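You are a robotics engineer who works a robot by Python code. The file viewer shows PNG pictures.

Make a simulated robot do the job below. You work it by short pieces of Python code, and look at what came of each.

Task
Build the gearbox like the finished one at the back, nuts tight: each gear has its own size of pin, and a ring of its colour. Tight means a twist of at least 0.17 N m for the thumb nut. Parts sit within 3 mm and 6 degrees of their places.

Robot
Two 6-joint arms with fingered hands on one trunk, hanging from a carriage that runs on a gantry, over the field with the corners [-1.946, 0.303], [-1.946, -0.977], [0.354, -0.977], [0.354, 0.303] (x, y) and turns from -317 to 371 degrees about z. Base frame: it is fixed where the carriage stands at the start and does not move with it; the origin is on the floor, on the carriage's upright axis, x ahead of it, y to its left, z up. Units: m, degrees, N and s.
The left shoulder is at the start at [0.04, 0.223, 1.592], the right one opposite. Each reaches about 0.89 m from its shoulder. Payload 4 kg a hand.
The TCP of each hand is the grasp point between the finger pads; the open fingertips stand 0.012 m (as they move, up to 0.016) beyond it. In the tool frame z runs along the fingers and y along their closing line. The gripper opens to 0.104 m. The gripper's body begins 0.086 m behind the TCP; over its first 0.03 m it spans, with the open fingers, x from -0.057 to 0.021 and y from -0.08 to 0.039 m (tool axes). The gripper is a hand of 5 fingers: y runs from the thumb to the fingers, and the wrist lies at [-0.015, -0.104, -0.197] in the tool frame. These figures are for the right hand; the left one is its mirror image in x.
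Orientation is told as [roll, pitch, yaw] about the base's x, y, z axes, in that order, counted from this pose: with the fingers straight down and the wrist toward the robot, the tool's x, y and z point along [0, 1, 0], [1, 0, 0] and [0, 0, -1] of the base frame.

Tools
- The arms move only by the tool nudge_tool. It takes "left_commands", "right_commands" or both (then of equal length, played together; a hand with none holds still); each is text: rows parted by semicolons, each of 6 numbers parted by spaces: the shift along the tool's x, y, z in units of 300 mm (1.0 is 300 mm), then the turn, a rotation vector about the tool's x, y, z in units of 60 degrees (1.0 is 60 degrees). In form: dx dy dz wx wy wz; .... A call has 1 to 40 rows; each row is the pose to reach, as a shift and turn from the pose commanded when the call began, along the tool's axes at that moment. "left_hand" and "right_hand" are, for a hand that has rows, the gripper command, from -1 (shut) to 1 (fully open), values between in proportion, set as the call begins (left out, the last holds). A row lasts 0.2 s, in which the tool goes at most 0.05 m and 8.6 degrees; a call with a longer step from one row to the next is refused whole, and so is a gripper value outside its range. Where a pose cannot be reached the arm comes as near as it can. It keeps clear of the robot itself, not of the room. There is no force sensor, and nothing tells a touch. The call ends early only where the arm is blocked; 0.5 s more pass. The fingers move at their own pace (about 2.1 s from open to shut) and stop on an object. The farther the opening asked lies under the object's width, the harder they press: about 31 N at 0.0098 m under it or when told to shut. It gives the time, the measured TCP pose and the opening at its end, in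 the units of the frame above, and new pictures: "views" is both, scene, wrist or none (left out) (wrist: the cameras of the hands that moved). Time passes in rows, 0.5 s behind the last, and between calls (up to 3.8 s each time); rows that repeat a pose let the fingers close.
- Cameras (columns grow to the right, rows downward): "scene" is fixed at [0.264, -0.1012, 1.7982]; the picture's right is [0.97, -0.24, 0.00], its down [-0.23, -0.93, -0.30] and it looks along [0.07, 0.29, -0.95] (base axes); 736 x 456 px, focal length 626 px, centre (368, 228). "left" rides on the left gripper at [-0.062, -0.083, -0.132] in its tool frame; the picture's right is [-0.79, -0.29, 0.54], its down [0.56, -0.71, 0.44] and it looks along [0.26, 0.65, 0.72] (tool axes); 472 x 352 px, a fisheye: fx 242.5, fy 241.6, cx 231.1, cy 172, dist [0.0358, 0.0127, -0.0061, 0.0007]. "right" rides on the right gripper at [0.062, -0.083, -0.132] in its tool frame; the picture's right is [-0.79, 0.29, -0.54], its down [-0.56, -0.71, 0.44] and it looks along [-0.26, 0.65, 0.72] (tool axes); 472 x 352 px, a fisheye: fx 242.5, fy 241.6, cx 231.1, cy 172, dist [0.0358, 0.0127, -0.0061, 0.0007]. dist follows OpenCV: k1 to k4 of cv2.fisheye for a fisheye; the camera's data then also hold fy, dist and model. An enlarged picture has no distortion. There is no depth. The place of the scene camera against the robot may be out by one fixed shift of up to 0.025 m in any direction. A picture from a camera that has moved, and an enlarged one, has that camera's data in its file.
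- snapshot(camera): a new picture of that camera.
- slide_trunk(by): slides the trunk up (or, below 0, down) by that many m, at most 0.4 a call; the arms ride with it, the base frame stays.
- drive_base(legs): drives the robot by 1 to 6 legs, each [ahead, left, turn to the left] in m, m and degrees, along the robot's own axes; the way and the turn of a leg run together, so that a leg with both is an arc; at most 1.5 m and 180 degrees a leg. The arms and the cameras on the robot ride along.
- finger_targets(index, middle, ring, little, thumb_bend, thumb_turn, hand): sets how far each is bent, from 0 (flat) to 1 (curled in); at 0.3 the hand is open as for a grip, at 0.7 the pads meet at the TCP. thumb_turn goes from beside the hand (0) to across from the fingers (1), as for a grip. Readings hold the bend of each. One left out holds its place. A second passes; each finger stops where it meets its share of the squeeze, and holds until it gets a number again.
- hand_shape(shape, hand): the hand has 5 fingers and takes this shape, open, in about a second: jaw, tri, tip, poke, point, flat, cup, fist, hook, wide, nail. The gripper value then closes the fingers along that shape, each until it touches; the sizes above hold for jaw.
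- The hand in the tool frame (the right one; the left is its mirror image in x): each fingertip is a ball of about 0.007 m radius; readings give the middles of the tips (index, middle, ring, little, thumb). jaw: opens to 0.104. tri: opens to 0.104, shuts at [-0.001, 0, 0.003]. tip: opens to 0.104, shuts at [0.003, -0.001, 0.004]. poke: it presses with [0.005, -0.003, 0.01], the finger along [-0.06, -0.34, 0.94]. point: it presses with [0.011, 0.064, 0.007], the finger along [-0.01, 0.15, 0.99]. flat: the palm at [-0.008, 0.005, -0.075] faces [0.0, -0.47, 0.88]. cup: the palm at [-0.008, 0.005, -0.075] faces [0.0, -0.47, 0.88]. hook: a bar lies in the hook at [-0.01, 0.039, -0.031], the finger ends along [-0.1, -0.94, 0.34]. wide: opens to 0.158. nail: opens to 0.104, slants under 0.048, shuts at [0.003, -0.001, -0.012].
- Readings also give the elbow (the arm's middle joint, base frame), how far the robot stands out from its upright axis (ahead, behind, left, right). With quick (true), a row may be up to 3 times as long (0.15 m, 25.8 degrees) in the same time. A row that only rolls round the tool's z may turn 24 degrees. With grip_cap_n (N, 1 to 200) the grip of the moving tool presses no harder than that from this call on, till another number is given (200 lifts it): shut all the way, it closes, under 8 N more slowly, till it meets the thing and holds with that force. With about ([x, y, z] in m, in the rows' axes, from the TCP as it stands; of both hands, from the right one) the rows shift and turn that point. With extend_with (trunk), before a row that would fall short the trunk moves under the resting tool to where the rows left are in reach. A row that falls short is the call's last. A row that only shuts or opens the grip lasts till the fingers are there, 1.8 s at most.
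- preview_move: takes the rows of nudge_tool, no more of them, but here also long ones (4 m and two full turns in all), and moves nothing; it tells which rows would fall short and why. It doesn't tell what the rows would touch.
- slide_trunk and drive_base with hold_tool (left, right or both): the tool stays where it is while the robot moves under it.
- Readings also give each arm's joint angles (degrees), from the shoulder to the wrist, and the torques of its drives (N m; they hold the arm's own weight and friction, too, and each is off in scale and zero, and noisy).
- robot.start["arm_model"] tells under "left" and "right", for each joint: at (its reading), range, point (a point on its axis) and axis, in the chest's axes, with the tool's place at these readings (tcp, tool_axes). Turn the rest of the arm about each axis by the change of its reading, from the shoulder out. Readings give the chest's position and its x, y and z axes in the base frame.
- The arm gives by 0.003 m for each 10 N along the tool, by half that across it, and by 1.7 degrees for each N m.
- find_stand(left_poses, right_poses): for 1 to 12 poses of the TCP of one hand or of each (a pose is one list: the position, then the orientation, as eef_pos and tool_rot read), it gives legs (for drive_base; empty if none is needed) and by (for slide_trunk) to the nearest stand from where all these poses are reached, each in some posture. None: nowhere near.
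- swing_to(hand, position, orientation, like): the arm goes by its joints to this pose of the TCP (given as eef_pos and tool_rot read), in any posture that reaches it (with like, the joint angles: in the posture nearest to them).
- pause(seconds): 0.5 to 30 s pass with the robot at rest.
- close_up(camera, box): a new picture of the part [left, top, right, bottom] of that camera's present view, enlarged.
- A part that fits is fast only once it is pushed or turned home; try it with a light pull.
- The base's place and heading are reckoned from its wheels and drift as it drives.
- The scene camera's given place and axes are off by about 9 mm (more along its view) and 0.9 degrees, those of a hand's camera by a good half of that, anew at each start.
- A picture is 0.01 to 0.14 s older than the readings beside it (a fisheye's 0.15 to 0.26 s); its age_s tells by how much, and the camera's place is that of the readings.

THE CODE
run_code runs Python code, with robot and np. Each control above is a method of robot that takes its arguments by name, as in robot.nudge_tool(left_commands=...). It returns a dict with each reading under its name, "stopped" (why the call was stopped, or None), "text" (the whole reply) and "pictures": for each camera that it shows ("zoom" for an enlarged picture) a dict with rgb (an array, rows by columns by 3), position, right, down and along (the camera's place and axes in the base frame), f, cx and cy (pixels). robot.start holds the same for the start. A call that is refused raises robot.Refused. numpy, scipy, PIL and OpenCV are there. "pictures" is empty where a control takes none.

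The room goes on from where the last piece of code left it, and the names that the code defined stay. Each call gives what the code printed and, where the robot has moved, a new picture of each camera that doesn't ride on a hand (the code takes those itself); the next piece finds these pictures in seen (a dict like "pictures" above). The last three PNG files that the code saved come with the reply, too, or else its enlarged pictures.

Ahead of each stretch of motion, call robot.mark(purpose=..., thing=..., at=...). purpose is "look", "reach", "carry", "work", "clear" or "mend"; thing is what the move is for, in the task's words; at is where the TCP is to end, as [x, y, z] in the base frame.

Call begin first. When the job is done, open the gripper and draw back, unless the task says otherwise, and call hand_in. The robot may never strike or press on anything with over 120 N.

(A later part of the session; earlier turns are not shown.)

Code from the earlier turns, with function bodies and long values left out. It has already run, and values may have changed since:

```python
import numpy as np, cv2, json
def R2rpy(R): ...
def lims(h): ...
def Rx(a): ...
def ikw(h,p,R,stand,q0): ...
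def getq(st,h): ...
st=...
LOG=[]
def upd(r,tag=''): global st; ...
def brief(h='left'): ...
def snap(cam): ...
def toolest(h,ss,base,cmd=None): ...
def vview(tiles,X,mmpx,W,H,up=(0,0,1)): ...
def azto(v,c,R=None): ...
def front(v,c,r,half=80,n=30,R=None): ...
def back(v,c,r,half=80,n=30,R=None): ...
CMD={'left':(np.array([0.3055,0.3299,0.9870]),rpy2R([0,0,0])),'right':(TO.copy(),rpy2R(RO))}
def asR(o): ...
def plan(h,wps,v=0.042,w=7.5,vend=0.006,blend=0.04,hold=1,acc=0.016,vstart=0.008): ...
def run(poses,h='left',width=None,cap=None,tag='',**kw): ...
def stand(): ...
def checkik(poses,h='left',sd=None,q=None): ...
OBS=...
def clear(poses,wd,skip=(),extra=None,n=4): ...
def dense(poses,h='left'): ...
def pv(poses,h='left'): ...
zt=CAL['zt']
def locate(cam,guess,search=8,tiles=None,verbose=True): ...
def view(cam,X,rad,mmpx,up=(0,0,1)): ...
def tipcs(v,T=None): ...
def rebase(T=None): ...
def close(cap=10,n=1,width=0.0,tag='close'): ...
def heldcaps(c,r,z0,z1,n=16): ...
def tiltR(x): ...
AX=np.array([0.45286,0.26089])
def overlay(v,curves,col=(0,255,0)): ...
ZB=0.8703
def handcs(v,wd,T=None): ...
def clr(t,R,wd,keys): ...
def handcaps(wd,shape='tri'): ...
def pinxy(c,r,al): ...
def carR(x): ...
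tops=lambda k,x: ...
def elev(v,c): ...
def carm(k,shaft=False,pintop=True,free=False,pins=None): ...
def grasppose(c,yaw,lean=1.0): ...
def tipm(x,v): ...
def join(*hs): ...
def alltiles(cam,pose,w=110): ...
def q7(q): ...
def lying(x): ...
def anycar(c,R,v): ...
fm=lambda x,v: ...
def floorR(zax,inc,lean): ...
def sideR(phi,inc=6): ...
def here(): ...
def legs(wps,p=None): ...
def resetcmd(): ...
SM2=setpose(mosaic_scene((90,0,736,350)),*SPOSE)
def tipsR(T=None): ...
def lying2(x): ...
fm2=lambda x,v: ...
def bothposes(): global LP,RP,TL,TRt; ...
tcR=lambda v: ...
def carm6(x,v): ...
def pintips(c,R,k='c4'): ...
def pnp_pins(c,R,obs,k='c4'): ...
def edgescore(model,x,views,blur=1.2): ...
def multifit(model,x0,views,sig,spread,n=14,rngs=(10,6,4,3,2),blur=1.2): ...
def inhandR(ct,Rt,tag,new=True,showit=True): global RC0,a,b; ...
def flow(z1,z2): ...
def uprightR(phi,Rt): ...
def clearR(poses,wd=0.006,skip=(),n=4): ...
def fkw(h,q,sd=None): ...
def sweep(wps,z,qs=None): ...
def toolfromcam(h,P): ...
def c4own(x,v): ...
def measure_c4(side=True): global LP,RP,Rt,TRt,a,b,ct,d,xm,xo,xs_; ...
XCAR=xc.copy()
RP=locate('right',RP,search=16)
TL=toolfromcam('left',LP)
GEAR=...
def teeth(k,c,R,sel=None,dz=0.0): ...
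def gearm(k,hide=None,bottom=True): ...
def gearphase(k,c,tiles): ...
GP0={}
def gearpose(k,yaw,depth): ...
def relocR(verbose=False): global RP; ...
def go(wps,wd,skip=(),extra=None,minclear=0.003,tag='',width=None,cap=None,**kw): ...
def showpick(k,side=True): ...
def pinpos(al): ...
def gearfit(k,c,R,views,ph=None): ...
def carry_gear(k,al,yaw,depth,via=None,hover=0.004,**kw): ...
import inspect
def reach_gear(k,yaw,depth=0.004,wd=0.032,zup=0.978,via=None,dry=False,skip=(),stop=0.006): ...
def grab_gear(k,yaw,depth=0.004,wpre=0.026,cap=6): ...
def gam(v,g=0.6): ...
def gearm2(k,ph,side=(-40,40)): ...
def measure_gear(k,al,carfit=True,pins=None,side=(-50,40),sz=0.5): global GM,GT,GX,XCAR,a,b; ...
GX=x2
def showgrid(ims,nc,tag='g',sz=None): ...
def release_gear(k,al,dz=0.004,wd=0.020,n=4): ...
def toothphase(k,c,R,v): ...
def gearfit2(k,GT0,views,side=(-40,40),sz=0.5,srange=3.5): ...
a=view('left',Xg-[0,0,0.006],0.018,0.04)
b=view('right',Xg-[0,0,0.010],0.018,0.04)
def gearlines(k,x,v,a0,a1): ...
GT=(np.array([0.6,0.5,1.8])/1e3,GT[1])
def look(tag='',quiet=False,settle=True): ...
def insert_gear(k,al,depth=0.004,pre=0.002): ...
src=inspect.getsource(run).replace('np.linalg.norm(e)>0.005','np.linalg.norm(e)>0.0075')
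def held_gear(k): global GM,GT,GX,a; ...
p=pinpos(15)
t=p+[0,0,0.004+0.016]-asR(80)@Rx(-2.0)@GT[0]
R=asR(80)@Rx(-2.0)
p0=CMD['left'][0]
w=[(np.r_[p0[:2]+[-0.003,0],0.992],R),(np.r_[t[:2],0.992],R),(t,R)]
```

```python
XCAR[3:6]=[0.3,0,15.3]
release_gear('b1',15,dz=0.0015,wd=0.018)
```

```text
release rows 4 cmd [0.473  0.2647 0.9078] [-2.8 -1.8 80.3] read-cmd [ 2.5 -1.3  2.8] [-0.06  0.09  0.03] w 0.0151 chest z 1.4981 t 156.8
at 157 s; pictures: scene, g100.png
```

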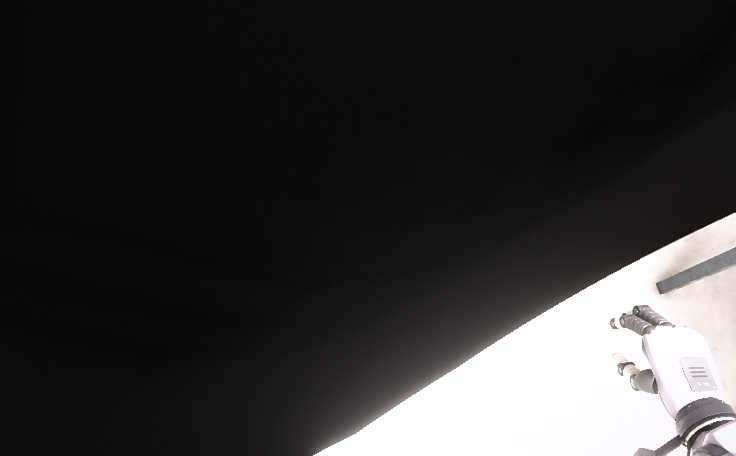

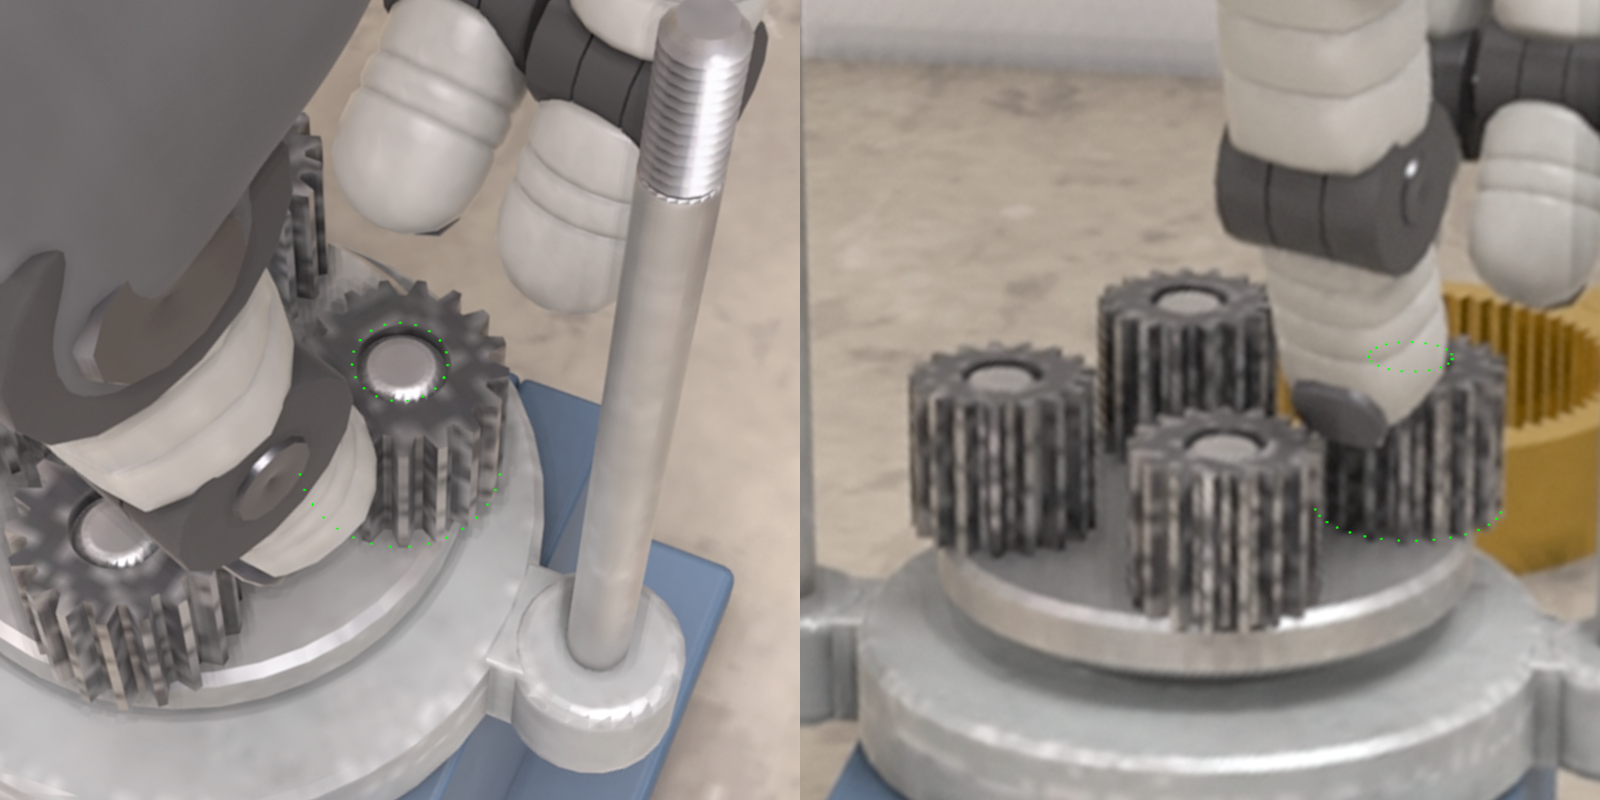

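```python
RING={'bring':dict(h=27.),'yring':dict(h=19.),'wring':dict(h=15.5),'cover':dict(h=8.)}
guess={'bring':(669.8,257.3,2),'yring':(449,472,47),'wring':(550,197.4,-66),'cover':(585,357,-4)}
ims=[];SV={}
for k,(x,y,az) in guess.items():
    X=np.array([x,y,zt*1e3+RING[k]['h']/2])/1e3;v=vview([SM2],X,0.13,900,900,up=(0,1,0));SV[k]=v;ims.append(gam(v['rgb'],0.7))
showgrid(ims,2)
```

```text
at 157 s; pictures: g101.png
```

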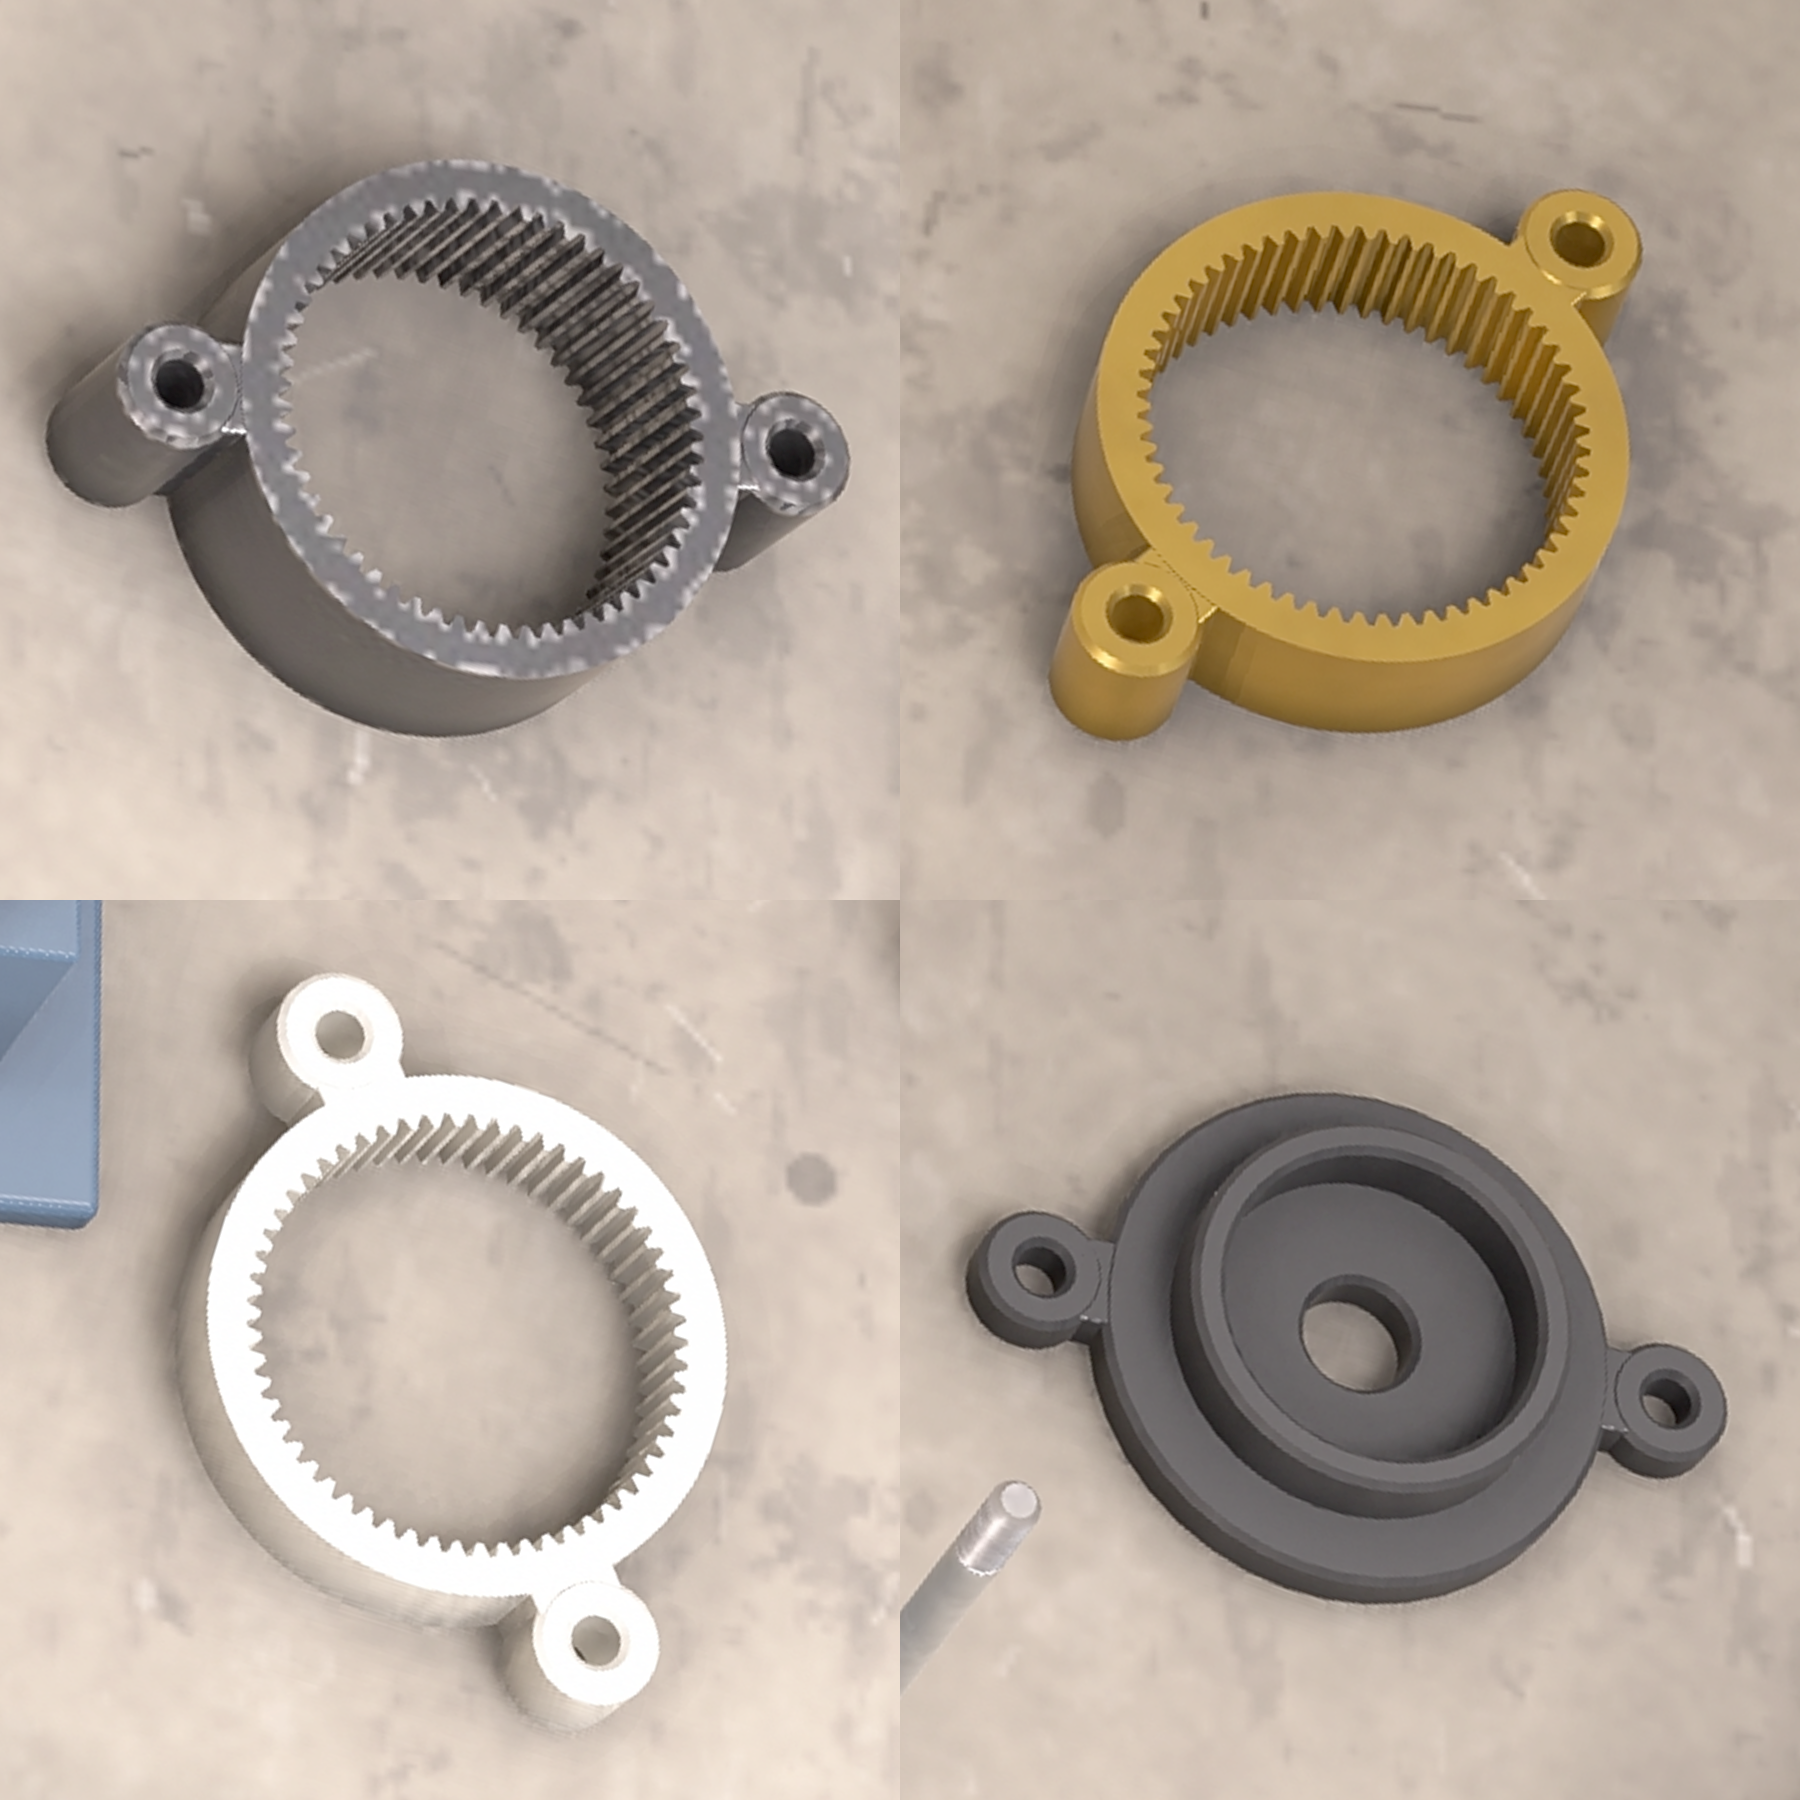

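```python
RD=dict(Ro=35.0,re=8.5,rh=3.4,ch=1.0,ce=1.0,e=43.0)
def ringm(k,free=False,tophalf=None,bot=True,botear=True,holes=True):
    def m(x,v):
        h=(x[6] if free else RING[k]['h'])/1e3;c=x[:3]/1e3;R=carR(x);z=R[:,2];D=dict(RD)
        if free: D.update(Ro=x[7],re=x[8],rh=x[9])
        Ro,re,rh,ch,ce,e=[D[q]/1e3 for q in('Ro','re','rh','ch','ce','e')];cv=0.0012 if k=='cover' else 0
        az=azto(v,c,R);cs=[]
        for a0,a1 in((18,162),(198,342)):
            an=np.linspace(a0,a1,60);fr=np.cos(np.radians(an-az))
            P=lambda r,an,dz:c+np.stack([r*np.cos(np.radians(an)),r*np.sin(np.radians(an)),dz+0*an],1)@R.T
            if cv==0: cs.append(P(Ro,an,0))
            else:
                s=np.abs((an-m.az0(v,x)+180)%360-180)>110
                for seg in np.split(an[s],np.where(np.diff(an[s])>5)[0]+1):
                    if len(seg)>2: cs.append(P(Ro,seg,-cv))
            s=np.abs((an-m.az0(v,x)+180)%360-180)<65
            if bot:
                for seg in np.split(an[s],np.where(np.diff(an[s])>5)[0]+1):
                    if len(seg)>2: cs.append(P(Ro,seg,-h+cv))
        for sg in(1,-1):
            p=c+R@[sg*e,0,0]
            if holes: cs.append(back(v,p-z*ch,rh,75,16,R))
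            if holes: cs.append(front(v,p-z*ch,rh,75,16,R))
            a=m.az0(v,x);out=0 if sg>0 else 180
            an=out+np.linspace(-115,115,40);d=np.abs((an-a+180)%360-180)
            for s,dz in((d>100,-ce),(d<80,-h+ce)):
                if dz<-0.004 and not botear: continue
                for seg in np.split(an[s],np.where(np.diff(an[s])>7)[0]+1):
                    if len(seg)>2: cs.append(p+np.stack([re*np.cos(np.radians(seg)),re*np.sin(np.radians(seg)),dz+0*seg],1)@R.T)
        return cs
    cache={}
    def az0(v,x):
        if id(v) not in cache: cache[id(v)]=azto(v,x[:3]/1e3,carR(x))
        return cache[id(v)]
    m.az0=az0
    return m
RX={};ims=[]
for k,(x,y,az) in guess.items():
    v=SV[k];h=RING[k]['h'];m0=ringm(k,free=True)
    m=lambda p,v:m0(np.r_[p[0],p[1],zt*1e3+p[3],0,0,p[2],p[3:]],v)
    p=multifit(m,[x,y,az,h,35,8.5,3.4],[v],[3,3,5,3,.5,.5,.3],[1,1,1.5,1,0,0,0],n=10,rngs=(12,8,5,3,2))
    RX[k]=np.r_[p[0],p[1],zt*1e3+p[3],0,0,p[2]];RING[k]['fit']=p;ims.append(gam(overlay(v,m(p,v)),0.7))
showgrid(ims,2)
```

```text
multifit score 7.38 [669.94 257.42   2.    26.99  35.08   8.52   3.41]
multifit score 7.65 [448.93 470.37  47.32  19.06  35.05   8.51   3.41]
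multifit score 7.09 [550.17 197.26 -66.29  15.71  35.11   8.52   3.32]
multifit score 7.78 [585.08 357.6   -3.93   7.8   35.05   8.46   3.36]
at 157 s; pictures: g102.png
```

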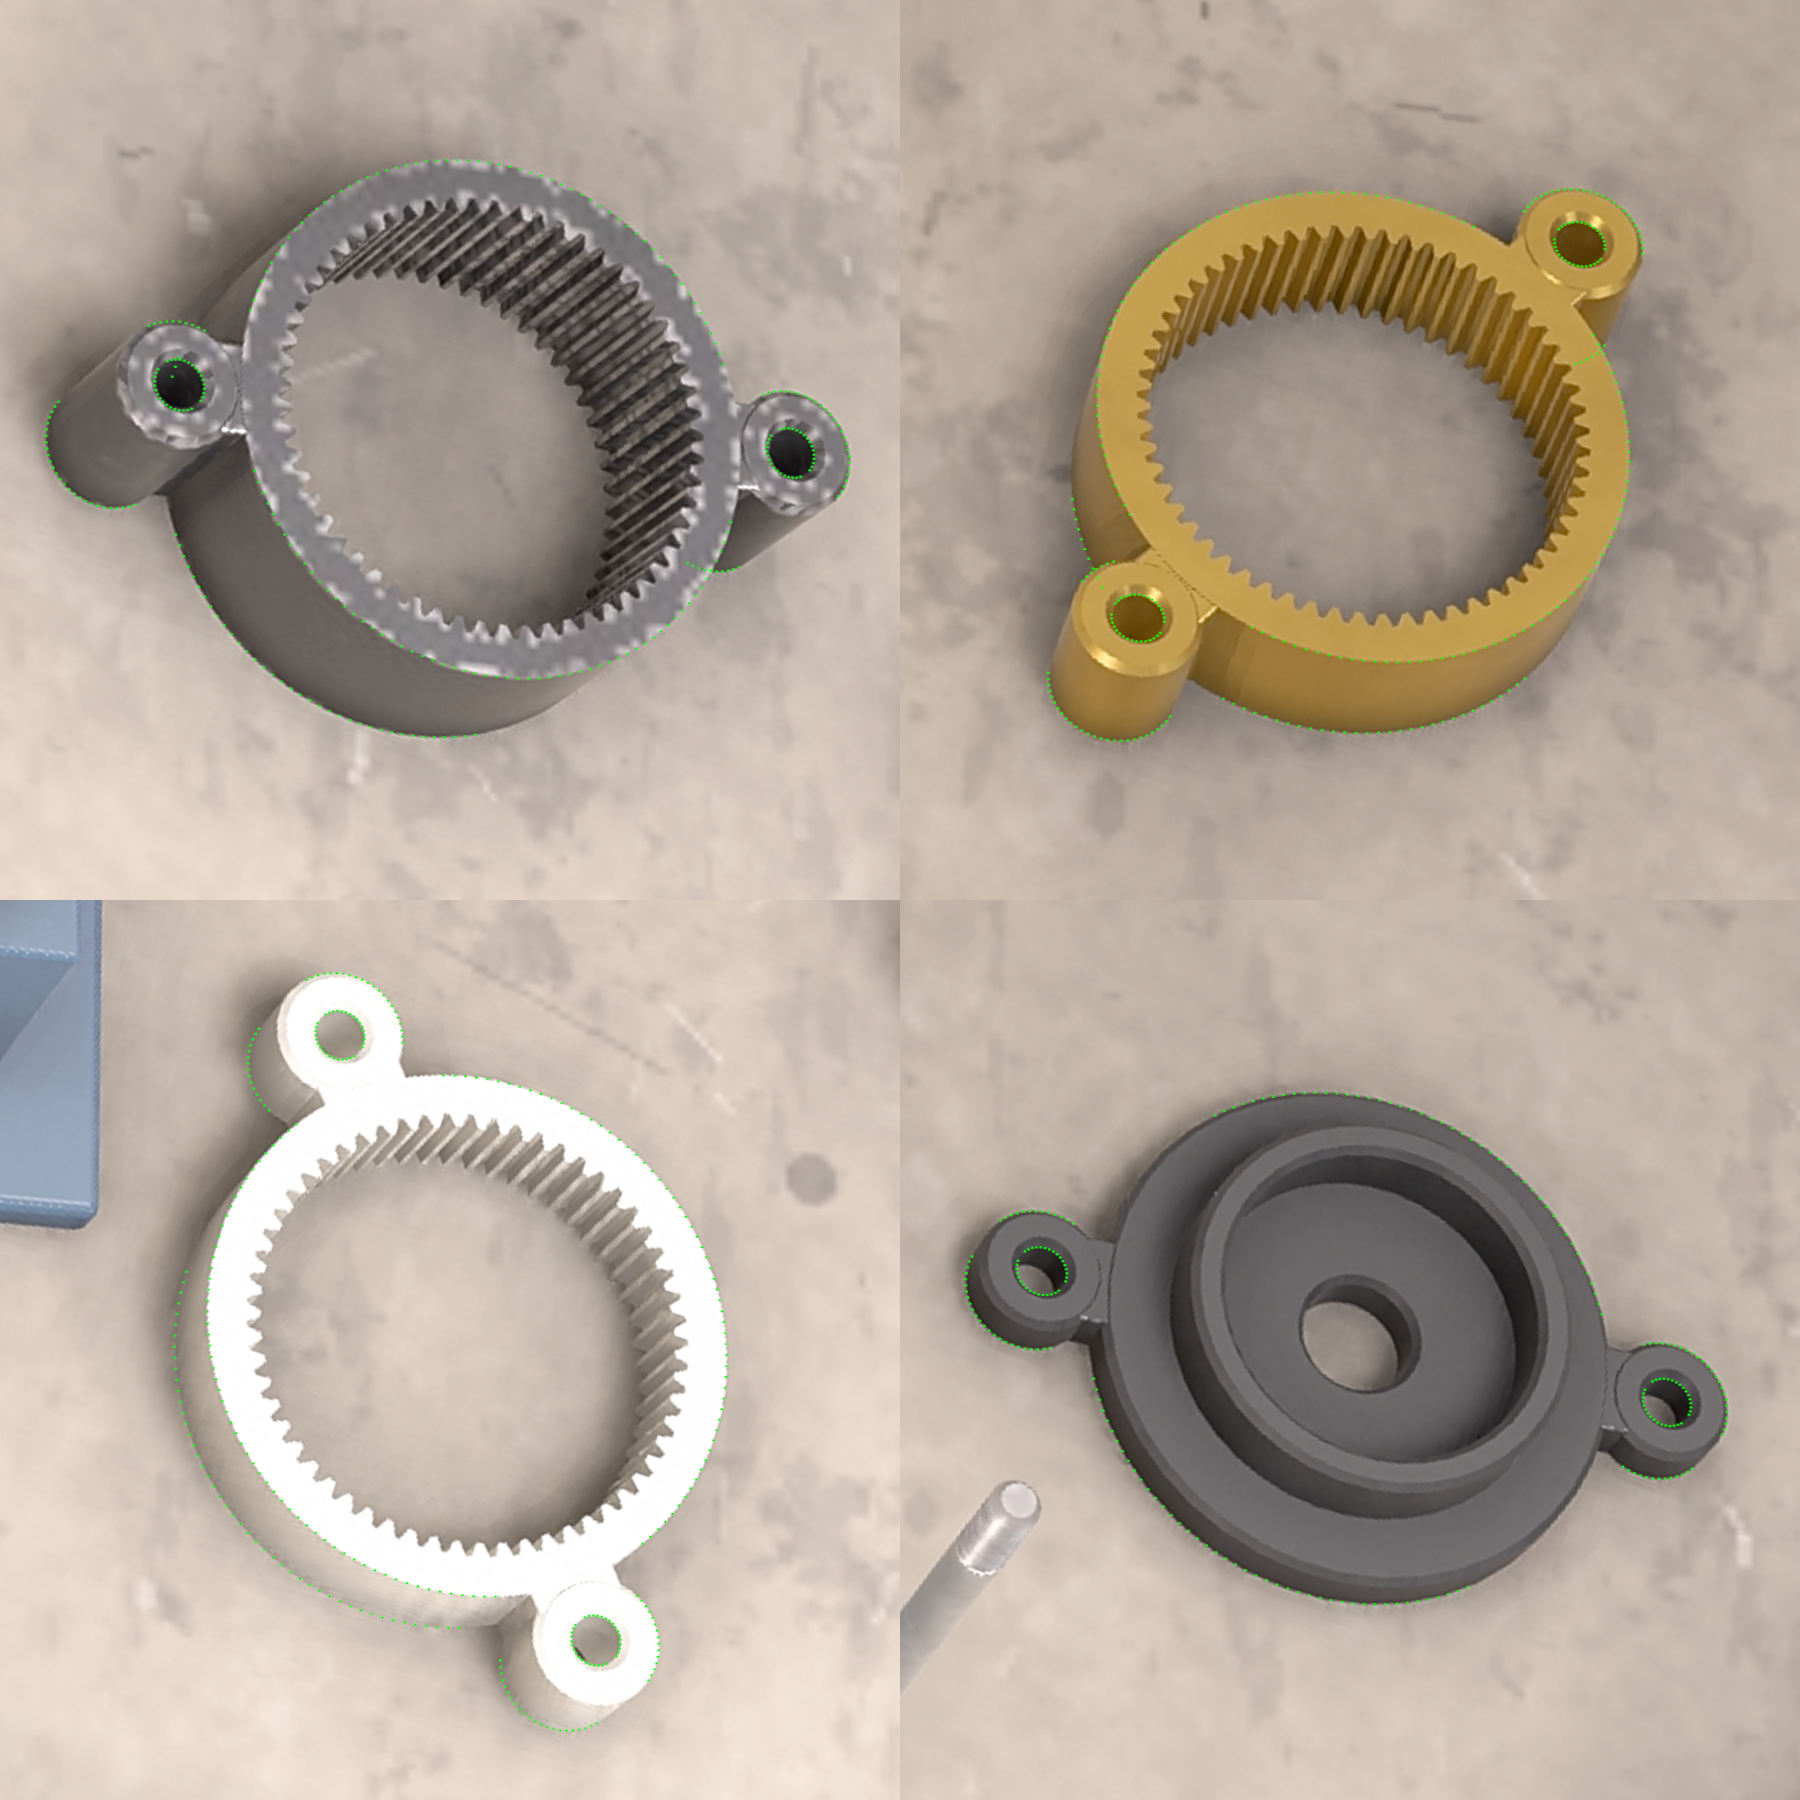

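```python
RING['wring']['h']=16.0;RX['wring'][2]=zt*1e3+16;RX['cover'][2]=zt*1e3+8;RX['bring'][2]=zt*1e3+27;RX['yring'][2]=zt*1e3+19
print(lims('left'))
def yawrange(p,sd,h='left',lean=-2.0,mg=3):
    out=[];L=lims(h)
    for y0,step in((0,10),(0,-10)):
        q=np.array([-5,10,80,0,-50,0.])
        for yaw in np.arange(y0,step*16,step):
            q2,e=ikw(h,p,asR(yaw)@Rx(lean),sd,q)
            if e<5e-4: q=q2
            if e<5e-4 and (q2-L[:,0]).min()>mg and (L[:,1]-q2).min()>mg and q2[1]>-9 and q2[2]>12: out.append(int(yaw))
    out=sorted(set(out));segs=np.split(np.array(out),np.where(np.diff(out)>10)[0]+1) if out else []
    return ','.join('%d..%d'%(s[0],s[-1]) for s in segs)
T={'axis.89':(*AX,0.892),'axis.99':(*AX,0.99),'axis1.03':(*AX,1.03),'bring':(0.670,0.257,0.822),'c3m':(0.3705,0.125,0.82),'y1':(0.31,0.241,0.813),'y2':(0.155,0.308,0.813),'y3':(0.077,0.101,0.813),'yring':(0.449,0.470,0.816),'c3s':(0.097,0.286,0.817),'w1':(0.3545,0.283,0.813),'w2':(0.189,0.171,0.813),'w3':(0.135,0.196,0.813),'wring':(0.55,0.197,0.815),'cover':(0.585,0.358,0.817),'motor':(0.041,0.429,0.82),'n1':(0.764,0.21,0.817),'n2':(0.681,0.118,0.817)}
s=stand()
for k,p in T.items(): print('%-9s'%k,' | '.join('%-20s'%yawrange(p,(s[0],s[1],s[2],z)) for z in(1.38,1.41,1.44,1.47,1.50)))
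```

```text
[[ -66.  170.]
 [ -23.  147.]
 [   2.  144.]
 [-164.  164.]
 [-115.  115.]
 [-172.  172.]]
axis.89   -100..120            | -110..120            | -110..140            | -140..150            | -140..150           
axis.99   -100..90             | -100..100            | -100..110            | -100..110            | -110..120           
axis1.03  -100..80             | -100..90             | -100..100            | -100..100            | -100..110           
bring     -30..70              | -20..50              | 0..20                |                      |                     
c3m       -110..0              | -120..0              | -130..0              | -150..10             | -150..20            
y1        -120..130            | -130..140            | -130..150            | -150..150            | -150..150           
y2        -150..-60,40..140    | -150..-10,20..150    | -150..-10,20..150    | -150..0,20..150      | -150..0,30..150     
y3        -130..-70            | -140..-60            | -150..-30            | -150..0,140..150     | -150..0,130..150    
yring     -50..140             | -40..130             | -20..120             | -10..100             | 10..80              
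c3s       -150..-100,70..150   | -150..-70,50..150    | -150..-30,20..150    | -150..-10,20..150    | -150..0,60..150     
w1        -120..130            | -130..150            | -150..150            | -150..150            | -140..150           
w2        -130..30             | -130..40             | -140..50             | -150..50             | -150..0,20..60      
w3        -140..-60,30..50     | -140..60,150..150    | -150..0,20..70,150..150 | -150..0,20..70,140..150 | -150..0,30..80,130..150
wring     -100..130            | -90..120             | -70..100             | -60..90              | -50..70             
cover     -40..100             | -30..90              | -20..80              | 0..50                |                     
motor     -150..-100,120..140  | -150..-40,100..150   | -150..-10            | -150..70             | -140..-20,10..80    
n1                             |                      |                      |                      |                     
n2        -50..20              | -30..40              | -10..10              |                      |
at 157 s; pictures: none, as the robot has not moved
```

```python
s=stand();TRt=toolfromcam('right',RP)
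for z in(1.498,1.44,1.39): print(z,ikw('right',TRt[0],TRt[1],(s[0],s[1],s[2],z),getq(st,'right')))
print(lims('right'))
def ringgrasp(k,dyaw=50,depth=0.008,flip=0,X=None):
    X=RX[k] if X is None else X;R=asR(X[5]+dyaw+flip)@Rx(LEANR);return X[:3]/1e3-[0,0,depth]-R@RGC,R
# tips at 70 mm: interpolate between the readings at hand
for tag,r in LOG:
    if r.get('left_shape')=='tri' and r['left_gripper_width']>0.04: print(tag,r['left_gripper_width'],r['left_fingertips'][0],r['left_fingertips'][1],r['left_fingertips'][4])
```

```text
1.498 (array([ 36.0932,  -8.7485,  46.537 ,  49.1862, -76.9608, -77.9978]), np.float64(1.2258201938462542e-06))
1.44 (array([ 32.0963, -10.0232,  63.7924,  46.2372, -85.796 , -67.9159]), np.float64(7.123585355468202e-07))
1.39 (array([ 31.5376, -11.0171,  73.6104,  45.1404, -92.0822, -61.0947]), np.float64(5.469334052565749e-05))
[[ -66.  170.]
 [ -23.  147.]
 [   2.  144.]
 [-164.  164.]
 [-115.  115.]
 [-172.  172.]]
 0.1037 [-0.0114, 0.0578, 0.0034] [0.0105, 0.059, 0.0044] [0.0003, -0.0594, 0.0015]
 0.1037 [-0.0114, 0.0578, 0.0034] [0.0105, 0.059, 0.0044] [0.0, -0.0603, 0.0027]
hover bearing 0.0458 [-0.0086, 0.0295, 0.0042] [0.0106, 0.03, 0.0045] [0.0001, -0.0311, 0.0032]
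down 0.0459 [-0.0086, 0.0295, 0.0042] [0.0106, 0.03, 0.0045] [0.0001, -0.0311, 0.0032]
hover c4 0.0722 [-0.0093, 0.0424, 0.004] [0.0103, 0.0422, 0.0039] [-0.0002, -0.0434, 0.0031]
down 0.0647 [-0.0091, 0.0389, 0.004] [0.0093, 0.0381, 0.0037] [0.0007, -0.0401, 0.0032]
close 0.0456 [-0.0082, 0.0286, 0.0045] [0.0109, 0.0297, 0.0041] [-0.0004, -0.0319, 0.0025]
at 157 s; pictures: none, as the robot has not moved
```

```python
CMD['right']=TRt
for d in([0,0,0.11],[0,-0.02,0.11]): print(d,pv(plan('right',[(TRt[0]+d,TRt[1])]),'right'))
LEANR=-1.0;RGC=np.array([0.0003,-0.0012,0.0036])
g,Rg=ringgrasp('bring');print(g,R2rpy(Rg))
for dz in(0.03,0,0.15): print(ikw('left',g+[0,0,dz],Rg,(s[0],s[1],s[2],1.388),getq(st,'left')))
p0,R0=CMD['left'];w=[(np.r_[p0[:2],0.995],R0),(np.r_[g[:2],g[2]+0.11+0.035]+[-0.0,0,0],Rg)]
ps=plan('left',w,blend=0.025);checkik(ps);clear(dense(ps),0.03,skip=('gb15',));clear(dense(ps)[8:],0.085,skip=('gb15',));print(len(ps),pv(ps))
# where the hand may stand while the ring is lowered along the rods
for dy in(40,45,50,55,60,70,90):
    R=asR(dy)@Rx(LEANR);t=np.r_[AX,ZB+0.027-0.008]-R@RGC;print(dy,[round(min(clr(t+[0,0,dz],R,w_,[k]) for dz in np.linspace(0,0.07,15))*1e3,1) for k in('rodL','rodR') for w_ in(0.066,0.08)])
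```

```text
[0, 0, 0.11] every row is in reach
[0, -0.02, 0.11] every row is in reach
[0.6709 0.2581 0.8231] [ 0.     -1.     52.0049]
(array([ 33.4575,   0.9529,  42.5183, -34.3383, -54.8379,  65.1457]), np.float64(1.7203454670515478e-06))
(array([ 36.1451,   1.1324,  31.3529, -38.1716, -47.8894,  71.3813]), np.float64(1.0059475990876525e-05))
(array([ 32.7109,   0.7674,  67.2091, -28.6484, -75.4229,  51.5371]), np.float64(2.852847992738879e-06))
ik: err 0.0000 margin 21.9 maxstep 8.4 min|j6| 56 end [ 33.   1.  44. -34. -56.  64.]
clear: gb285 2.6(thumb), gb105 7.6(middle), rodL 10.3(little), rodR 16.3(index)
clear: rodR 39.4(index), rodL 47.1(little), gb285 54.6(thumb), gb105 61.3(middle)
11 every row is in reach
40 [np.float64(12.1), np.float64(12.2), np.float64(3.3), np.float64(3.1)]
45 [np.float64(13.5), np.float64(13.5), np.float64(5.8), np.float64(5.8)]
50 [np.float64(9.9), np.float64(9.9), np.float64(8.5), np.float64(8.6)]
55 [np.float64(6.3), np.float64(6.3), np.float64(11.0), np.float64(11.1)]
60 [np.float64(2.6), np.float64(2.6), np.float64(13.5), np.float64(13.7)]
70 [np.float64(-4.5), np.float64(-4.5), np.float64(18.7), np.float64(19.0)]
90 [np.float64(-10.2), np.float64(-10.2), np.float64(28.9), np.float64(29.2)]
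at 157 s; pictures: scene
```

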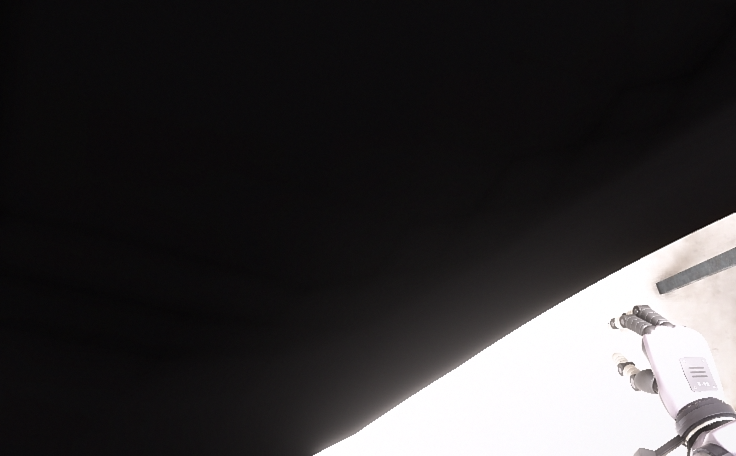

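```python
D=dense(ps)
for w_ in(0.03,0.05,0.07,0.088): o=clear(D[3:],w_,skip=('gb15',))
```

```text
clear: gb285 13.6(thumb), rodL 14.8(little), rodR 16.3(index), gb105 16.5(middle)
clear: gb285 13.9(thumb), rodL 14.8(little), gb105 20.4(middle), rodR 23.0(index)
clear: rodL 14.8(little), gb285 16.2(thumb), rodR 26.2(index), gb105 26.5(middle)
clear: rodL 14.8(little), gb285 20.8(thumb), rodR 28.5(index), gb105 33.1(middle)
at 157 s; pictures: none, as the robot has not moved
```

```python
robot.mark(purpose='reach',thing='black ring',at=list(g))
ps=plan('left',w,blend=0.025,hold=0)
run(ps,width=0.088,cap=10,tag='over bring')
c0=st['chest position'][2]
upd(robot.slide_trunk(by=-0.11,hold_tool='right'),'slide');brief();brief('right')
CMD['left']=(CMD['left'][0]+[0,0,st['chest position'][2]-c0],CMD['left'][1])
look('bring pre')
TRt=toolest('right',st,snap('right'));CMD['right']=TRt;RP=locate('right',RP,search=12)
X=RX['bring'];a=view('left',X[:3]/1e3-[0,0,0.005],0.065,0.14);m=ringm('bring')
showgrid([gam(overlay(a,m(X,a)+tipcs(a)),0.7),snap('right')['rgb']],2)
```

```text
over bring rows 10 cmd [0.6709 0.2581 0.9681] [ 0. -1. 52.] read-cmd [ 2.5 -0.9  1.3] [-0.03  0.28 -0.1 ] w 0.0866 chest z 1.4981 t 159.3
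left pos [0.6733 0.2572 0.8614] rot [0.1, -0.9, 52.0] w 0.0866 q [33.6, 1.0, 0.0, 43.9, -33.7, -56.1, 64.1] chest [0.0454, -0.1159, 1.3894] t 161.5
right pos [ 0.5983 -0.1072  0.9714] rot [10.0, -17.9, 76.5] w 0.0239 q [31.4, -11.2, 0.0, 74.1, 45.1, -92.3, -60.8] chest [0.0454, -0.1159, 1.3894] t 161.5
loc left 13 tiles 346 pts med 0.054 d [ 0.28 -0.07 -0.26] [-0.038 -0.058 -0.038] sd [0.03 0.02 0.02]
  tool(vis)-cmd [ 1.8  -0.65  0.45] [-0.01  0.03 -0.08] vis-read [-0.6  0.3 -1.3]
loc right 6 tiles 893 pts med 0.127 d [ 0.06 -0.01  0.33] [0.019 0.032 0.033] sd [0.03 0.02 0.02]
at 162 s; pictures: scene, g103.png
```

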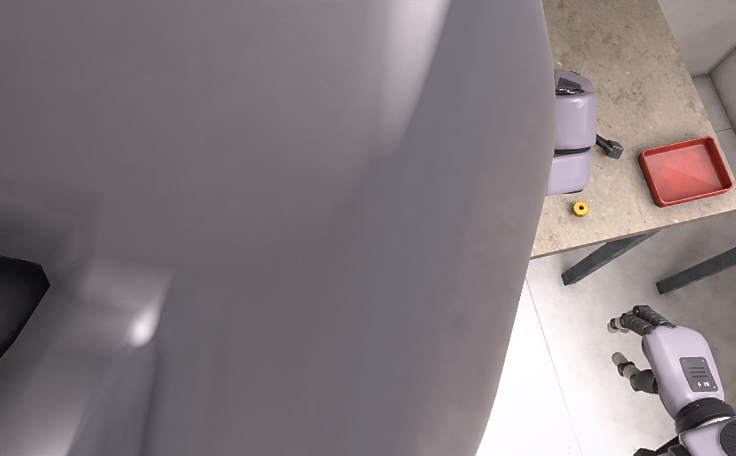

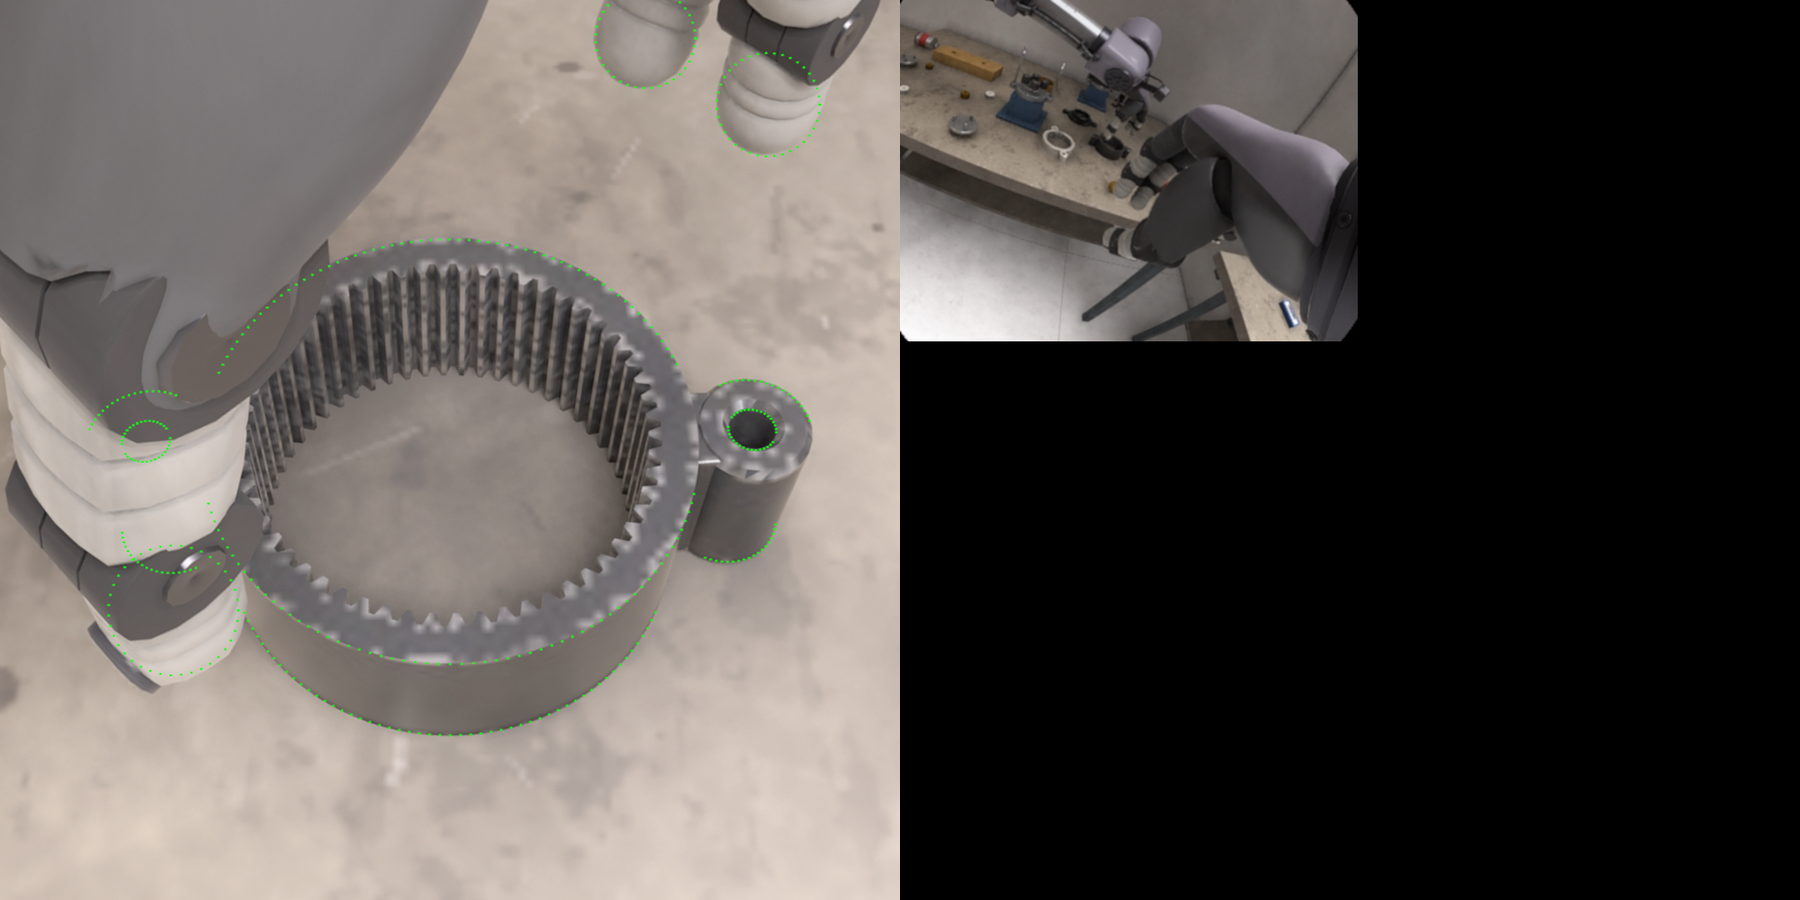

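```python
rebase();g,Rg=ringgrasp('bring',depth=0.010)
run(plan('left',[(g,Rg)],hold=0),width=0.080,tag='down')
close(12,n=3);OBS.pop('bring')
def ringviews(X,rad=0.06):
    global a,b
    c=X[:3]/1e3-[0,0,0.010];a=view('left',c,(rad,rad*0.85),rad/450*1e3);b=view('right',c-[0,0,0.004],(rad,rad*0.6),rad/450*1e3)
look('bring held',settle=False);X=RX['bring'];ringviews(X)
showgrid([gam(overlay(v,ringm('bring')(X,v)+tipcs(v)),0.7) for v in(a,b)],2)
```

```text
down rows 3 cmd [0.6709 0.2581 0.8211] [ 0. -1. 52.] read-cmd [ 0.2  0.2 -1.1] [-0.02  0.14 -0.  ] w 0.0814 chest z 1.3895 t 163.1
close rows 3 cmd [0.6709 0.2581 0.8211] [ 0. -1. 52.] read-cmd [ 0.   0.4 -1.2] [-0.02  0.14 -0.  ] w 0.0639 chest z 1.3894 t 164.8
  tips [-0.0092, 0.0378, 0.0039] [0.0102, 0.0376, 0.0038] [-0.0002, -0.04, 0.0036]
loc left 13 tiles 293 pts med 0.063 d [-0.93 -0.43 -1.3 ] [-0.031 -0.01  -0.023] sd [0.03 0.02 0.02]
  tool(vis)-cmd [-0.67 -0.38 -1.21] [ 0.01  0.   -0.08] vis-read [-0.7 -0.8 -0. ]
at 165 s; pictures: scene, g104.png
```

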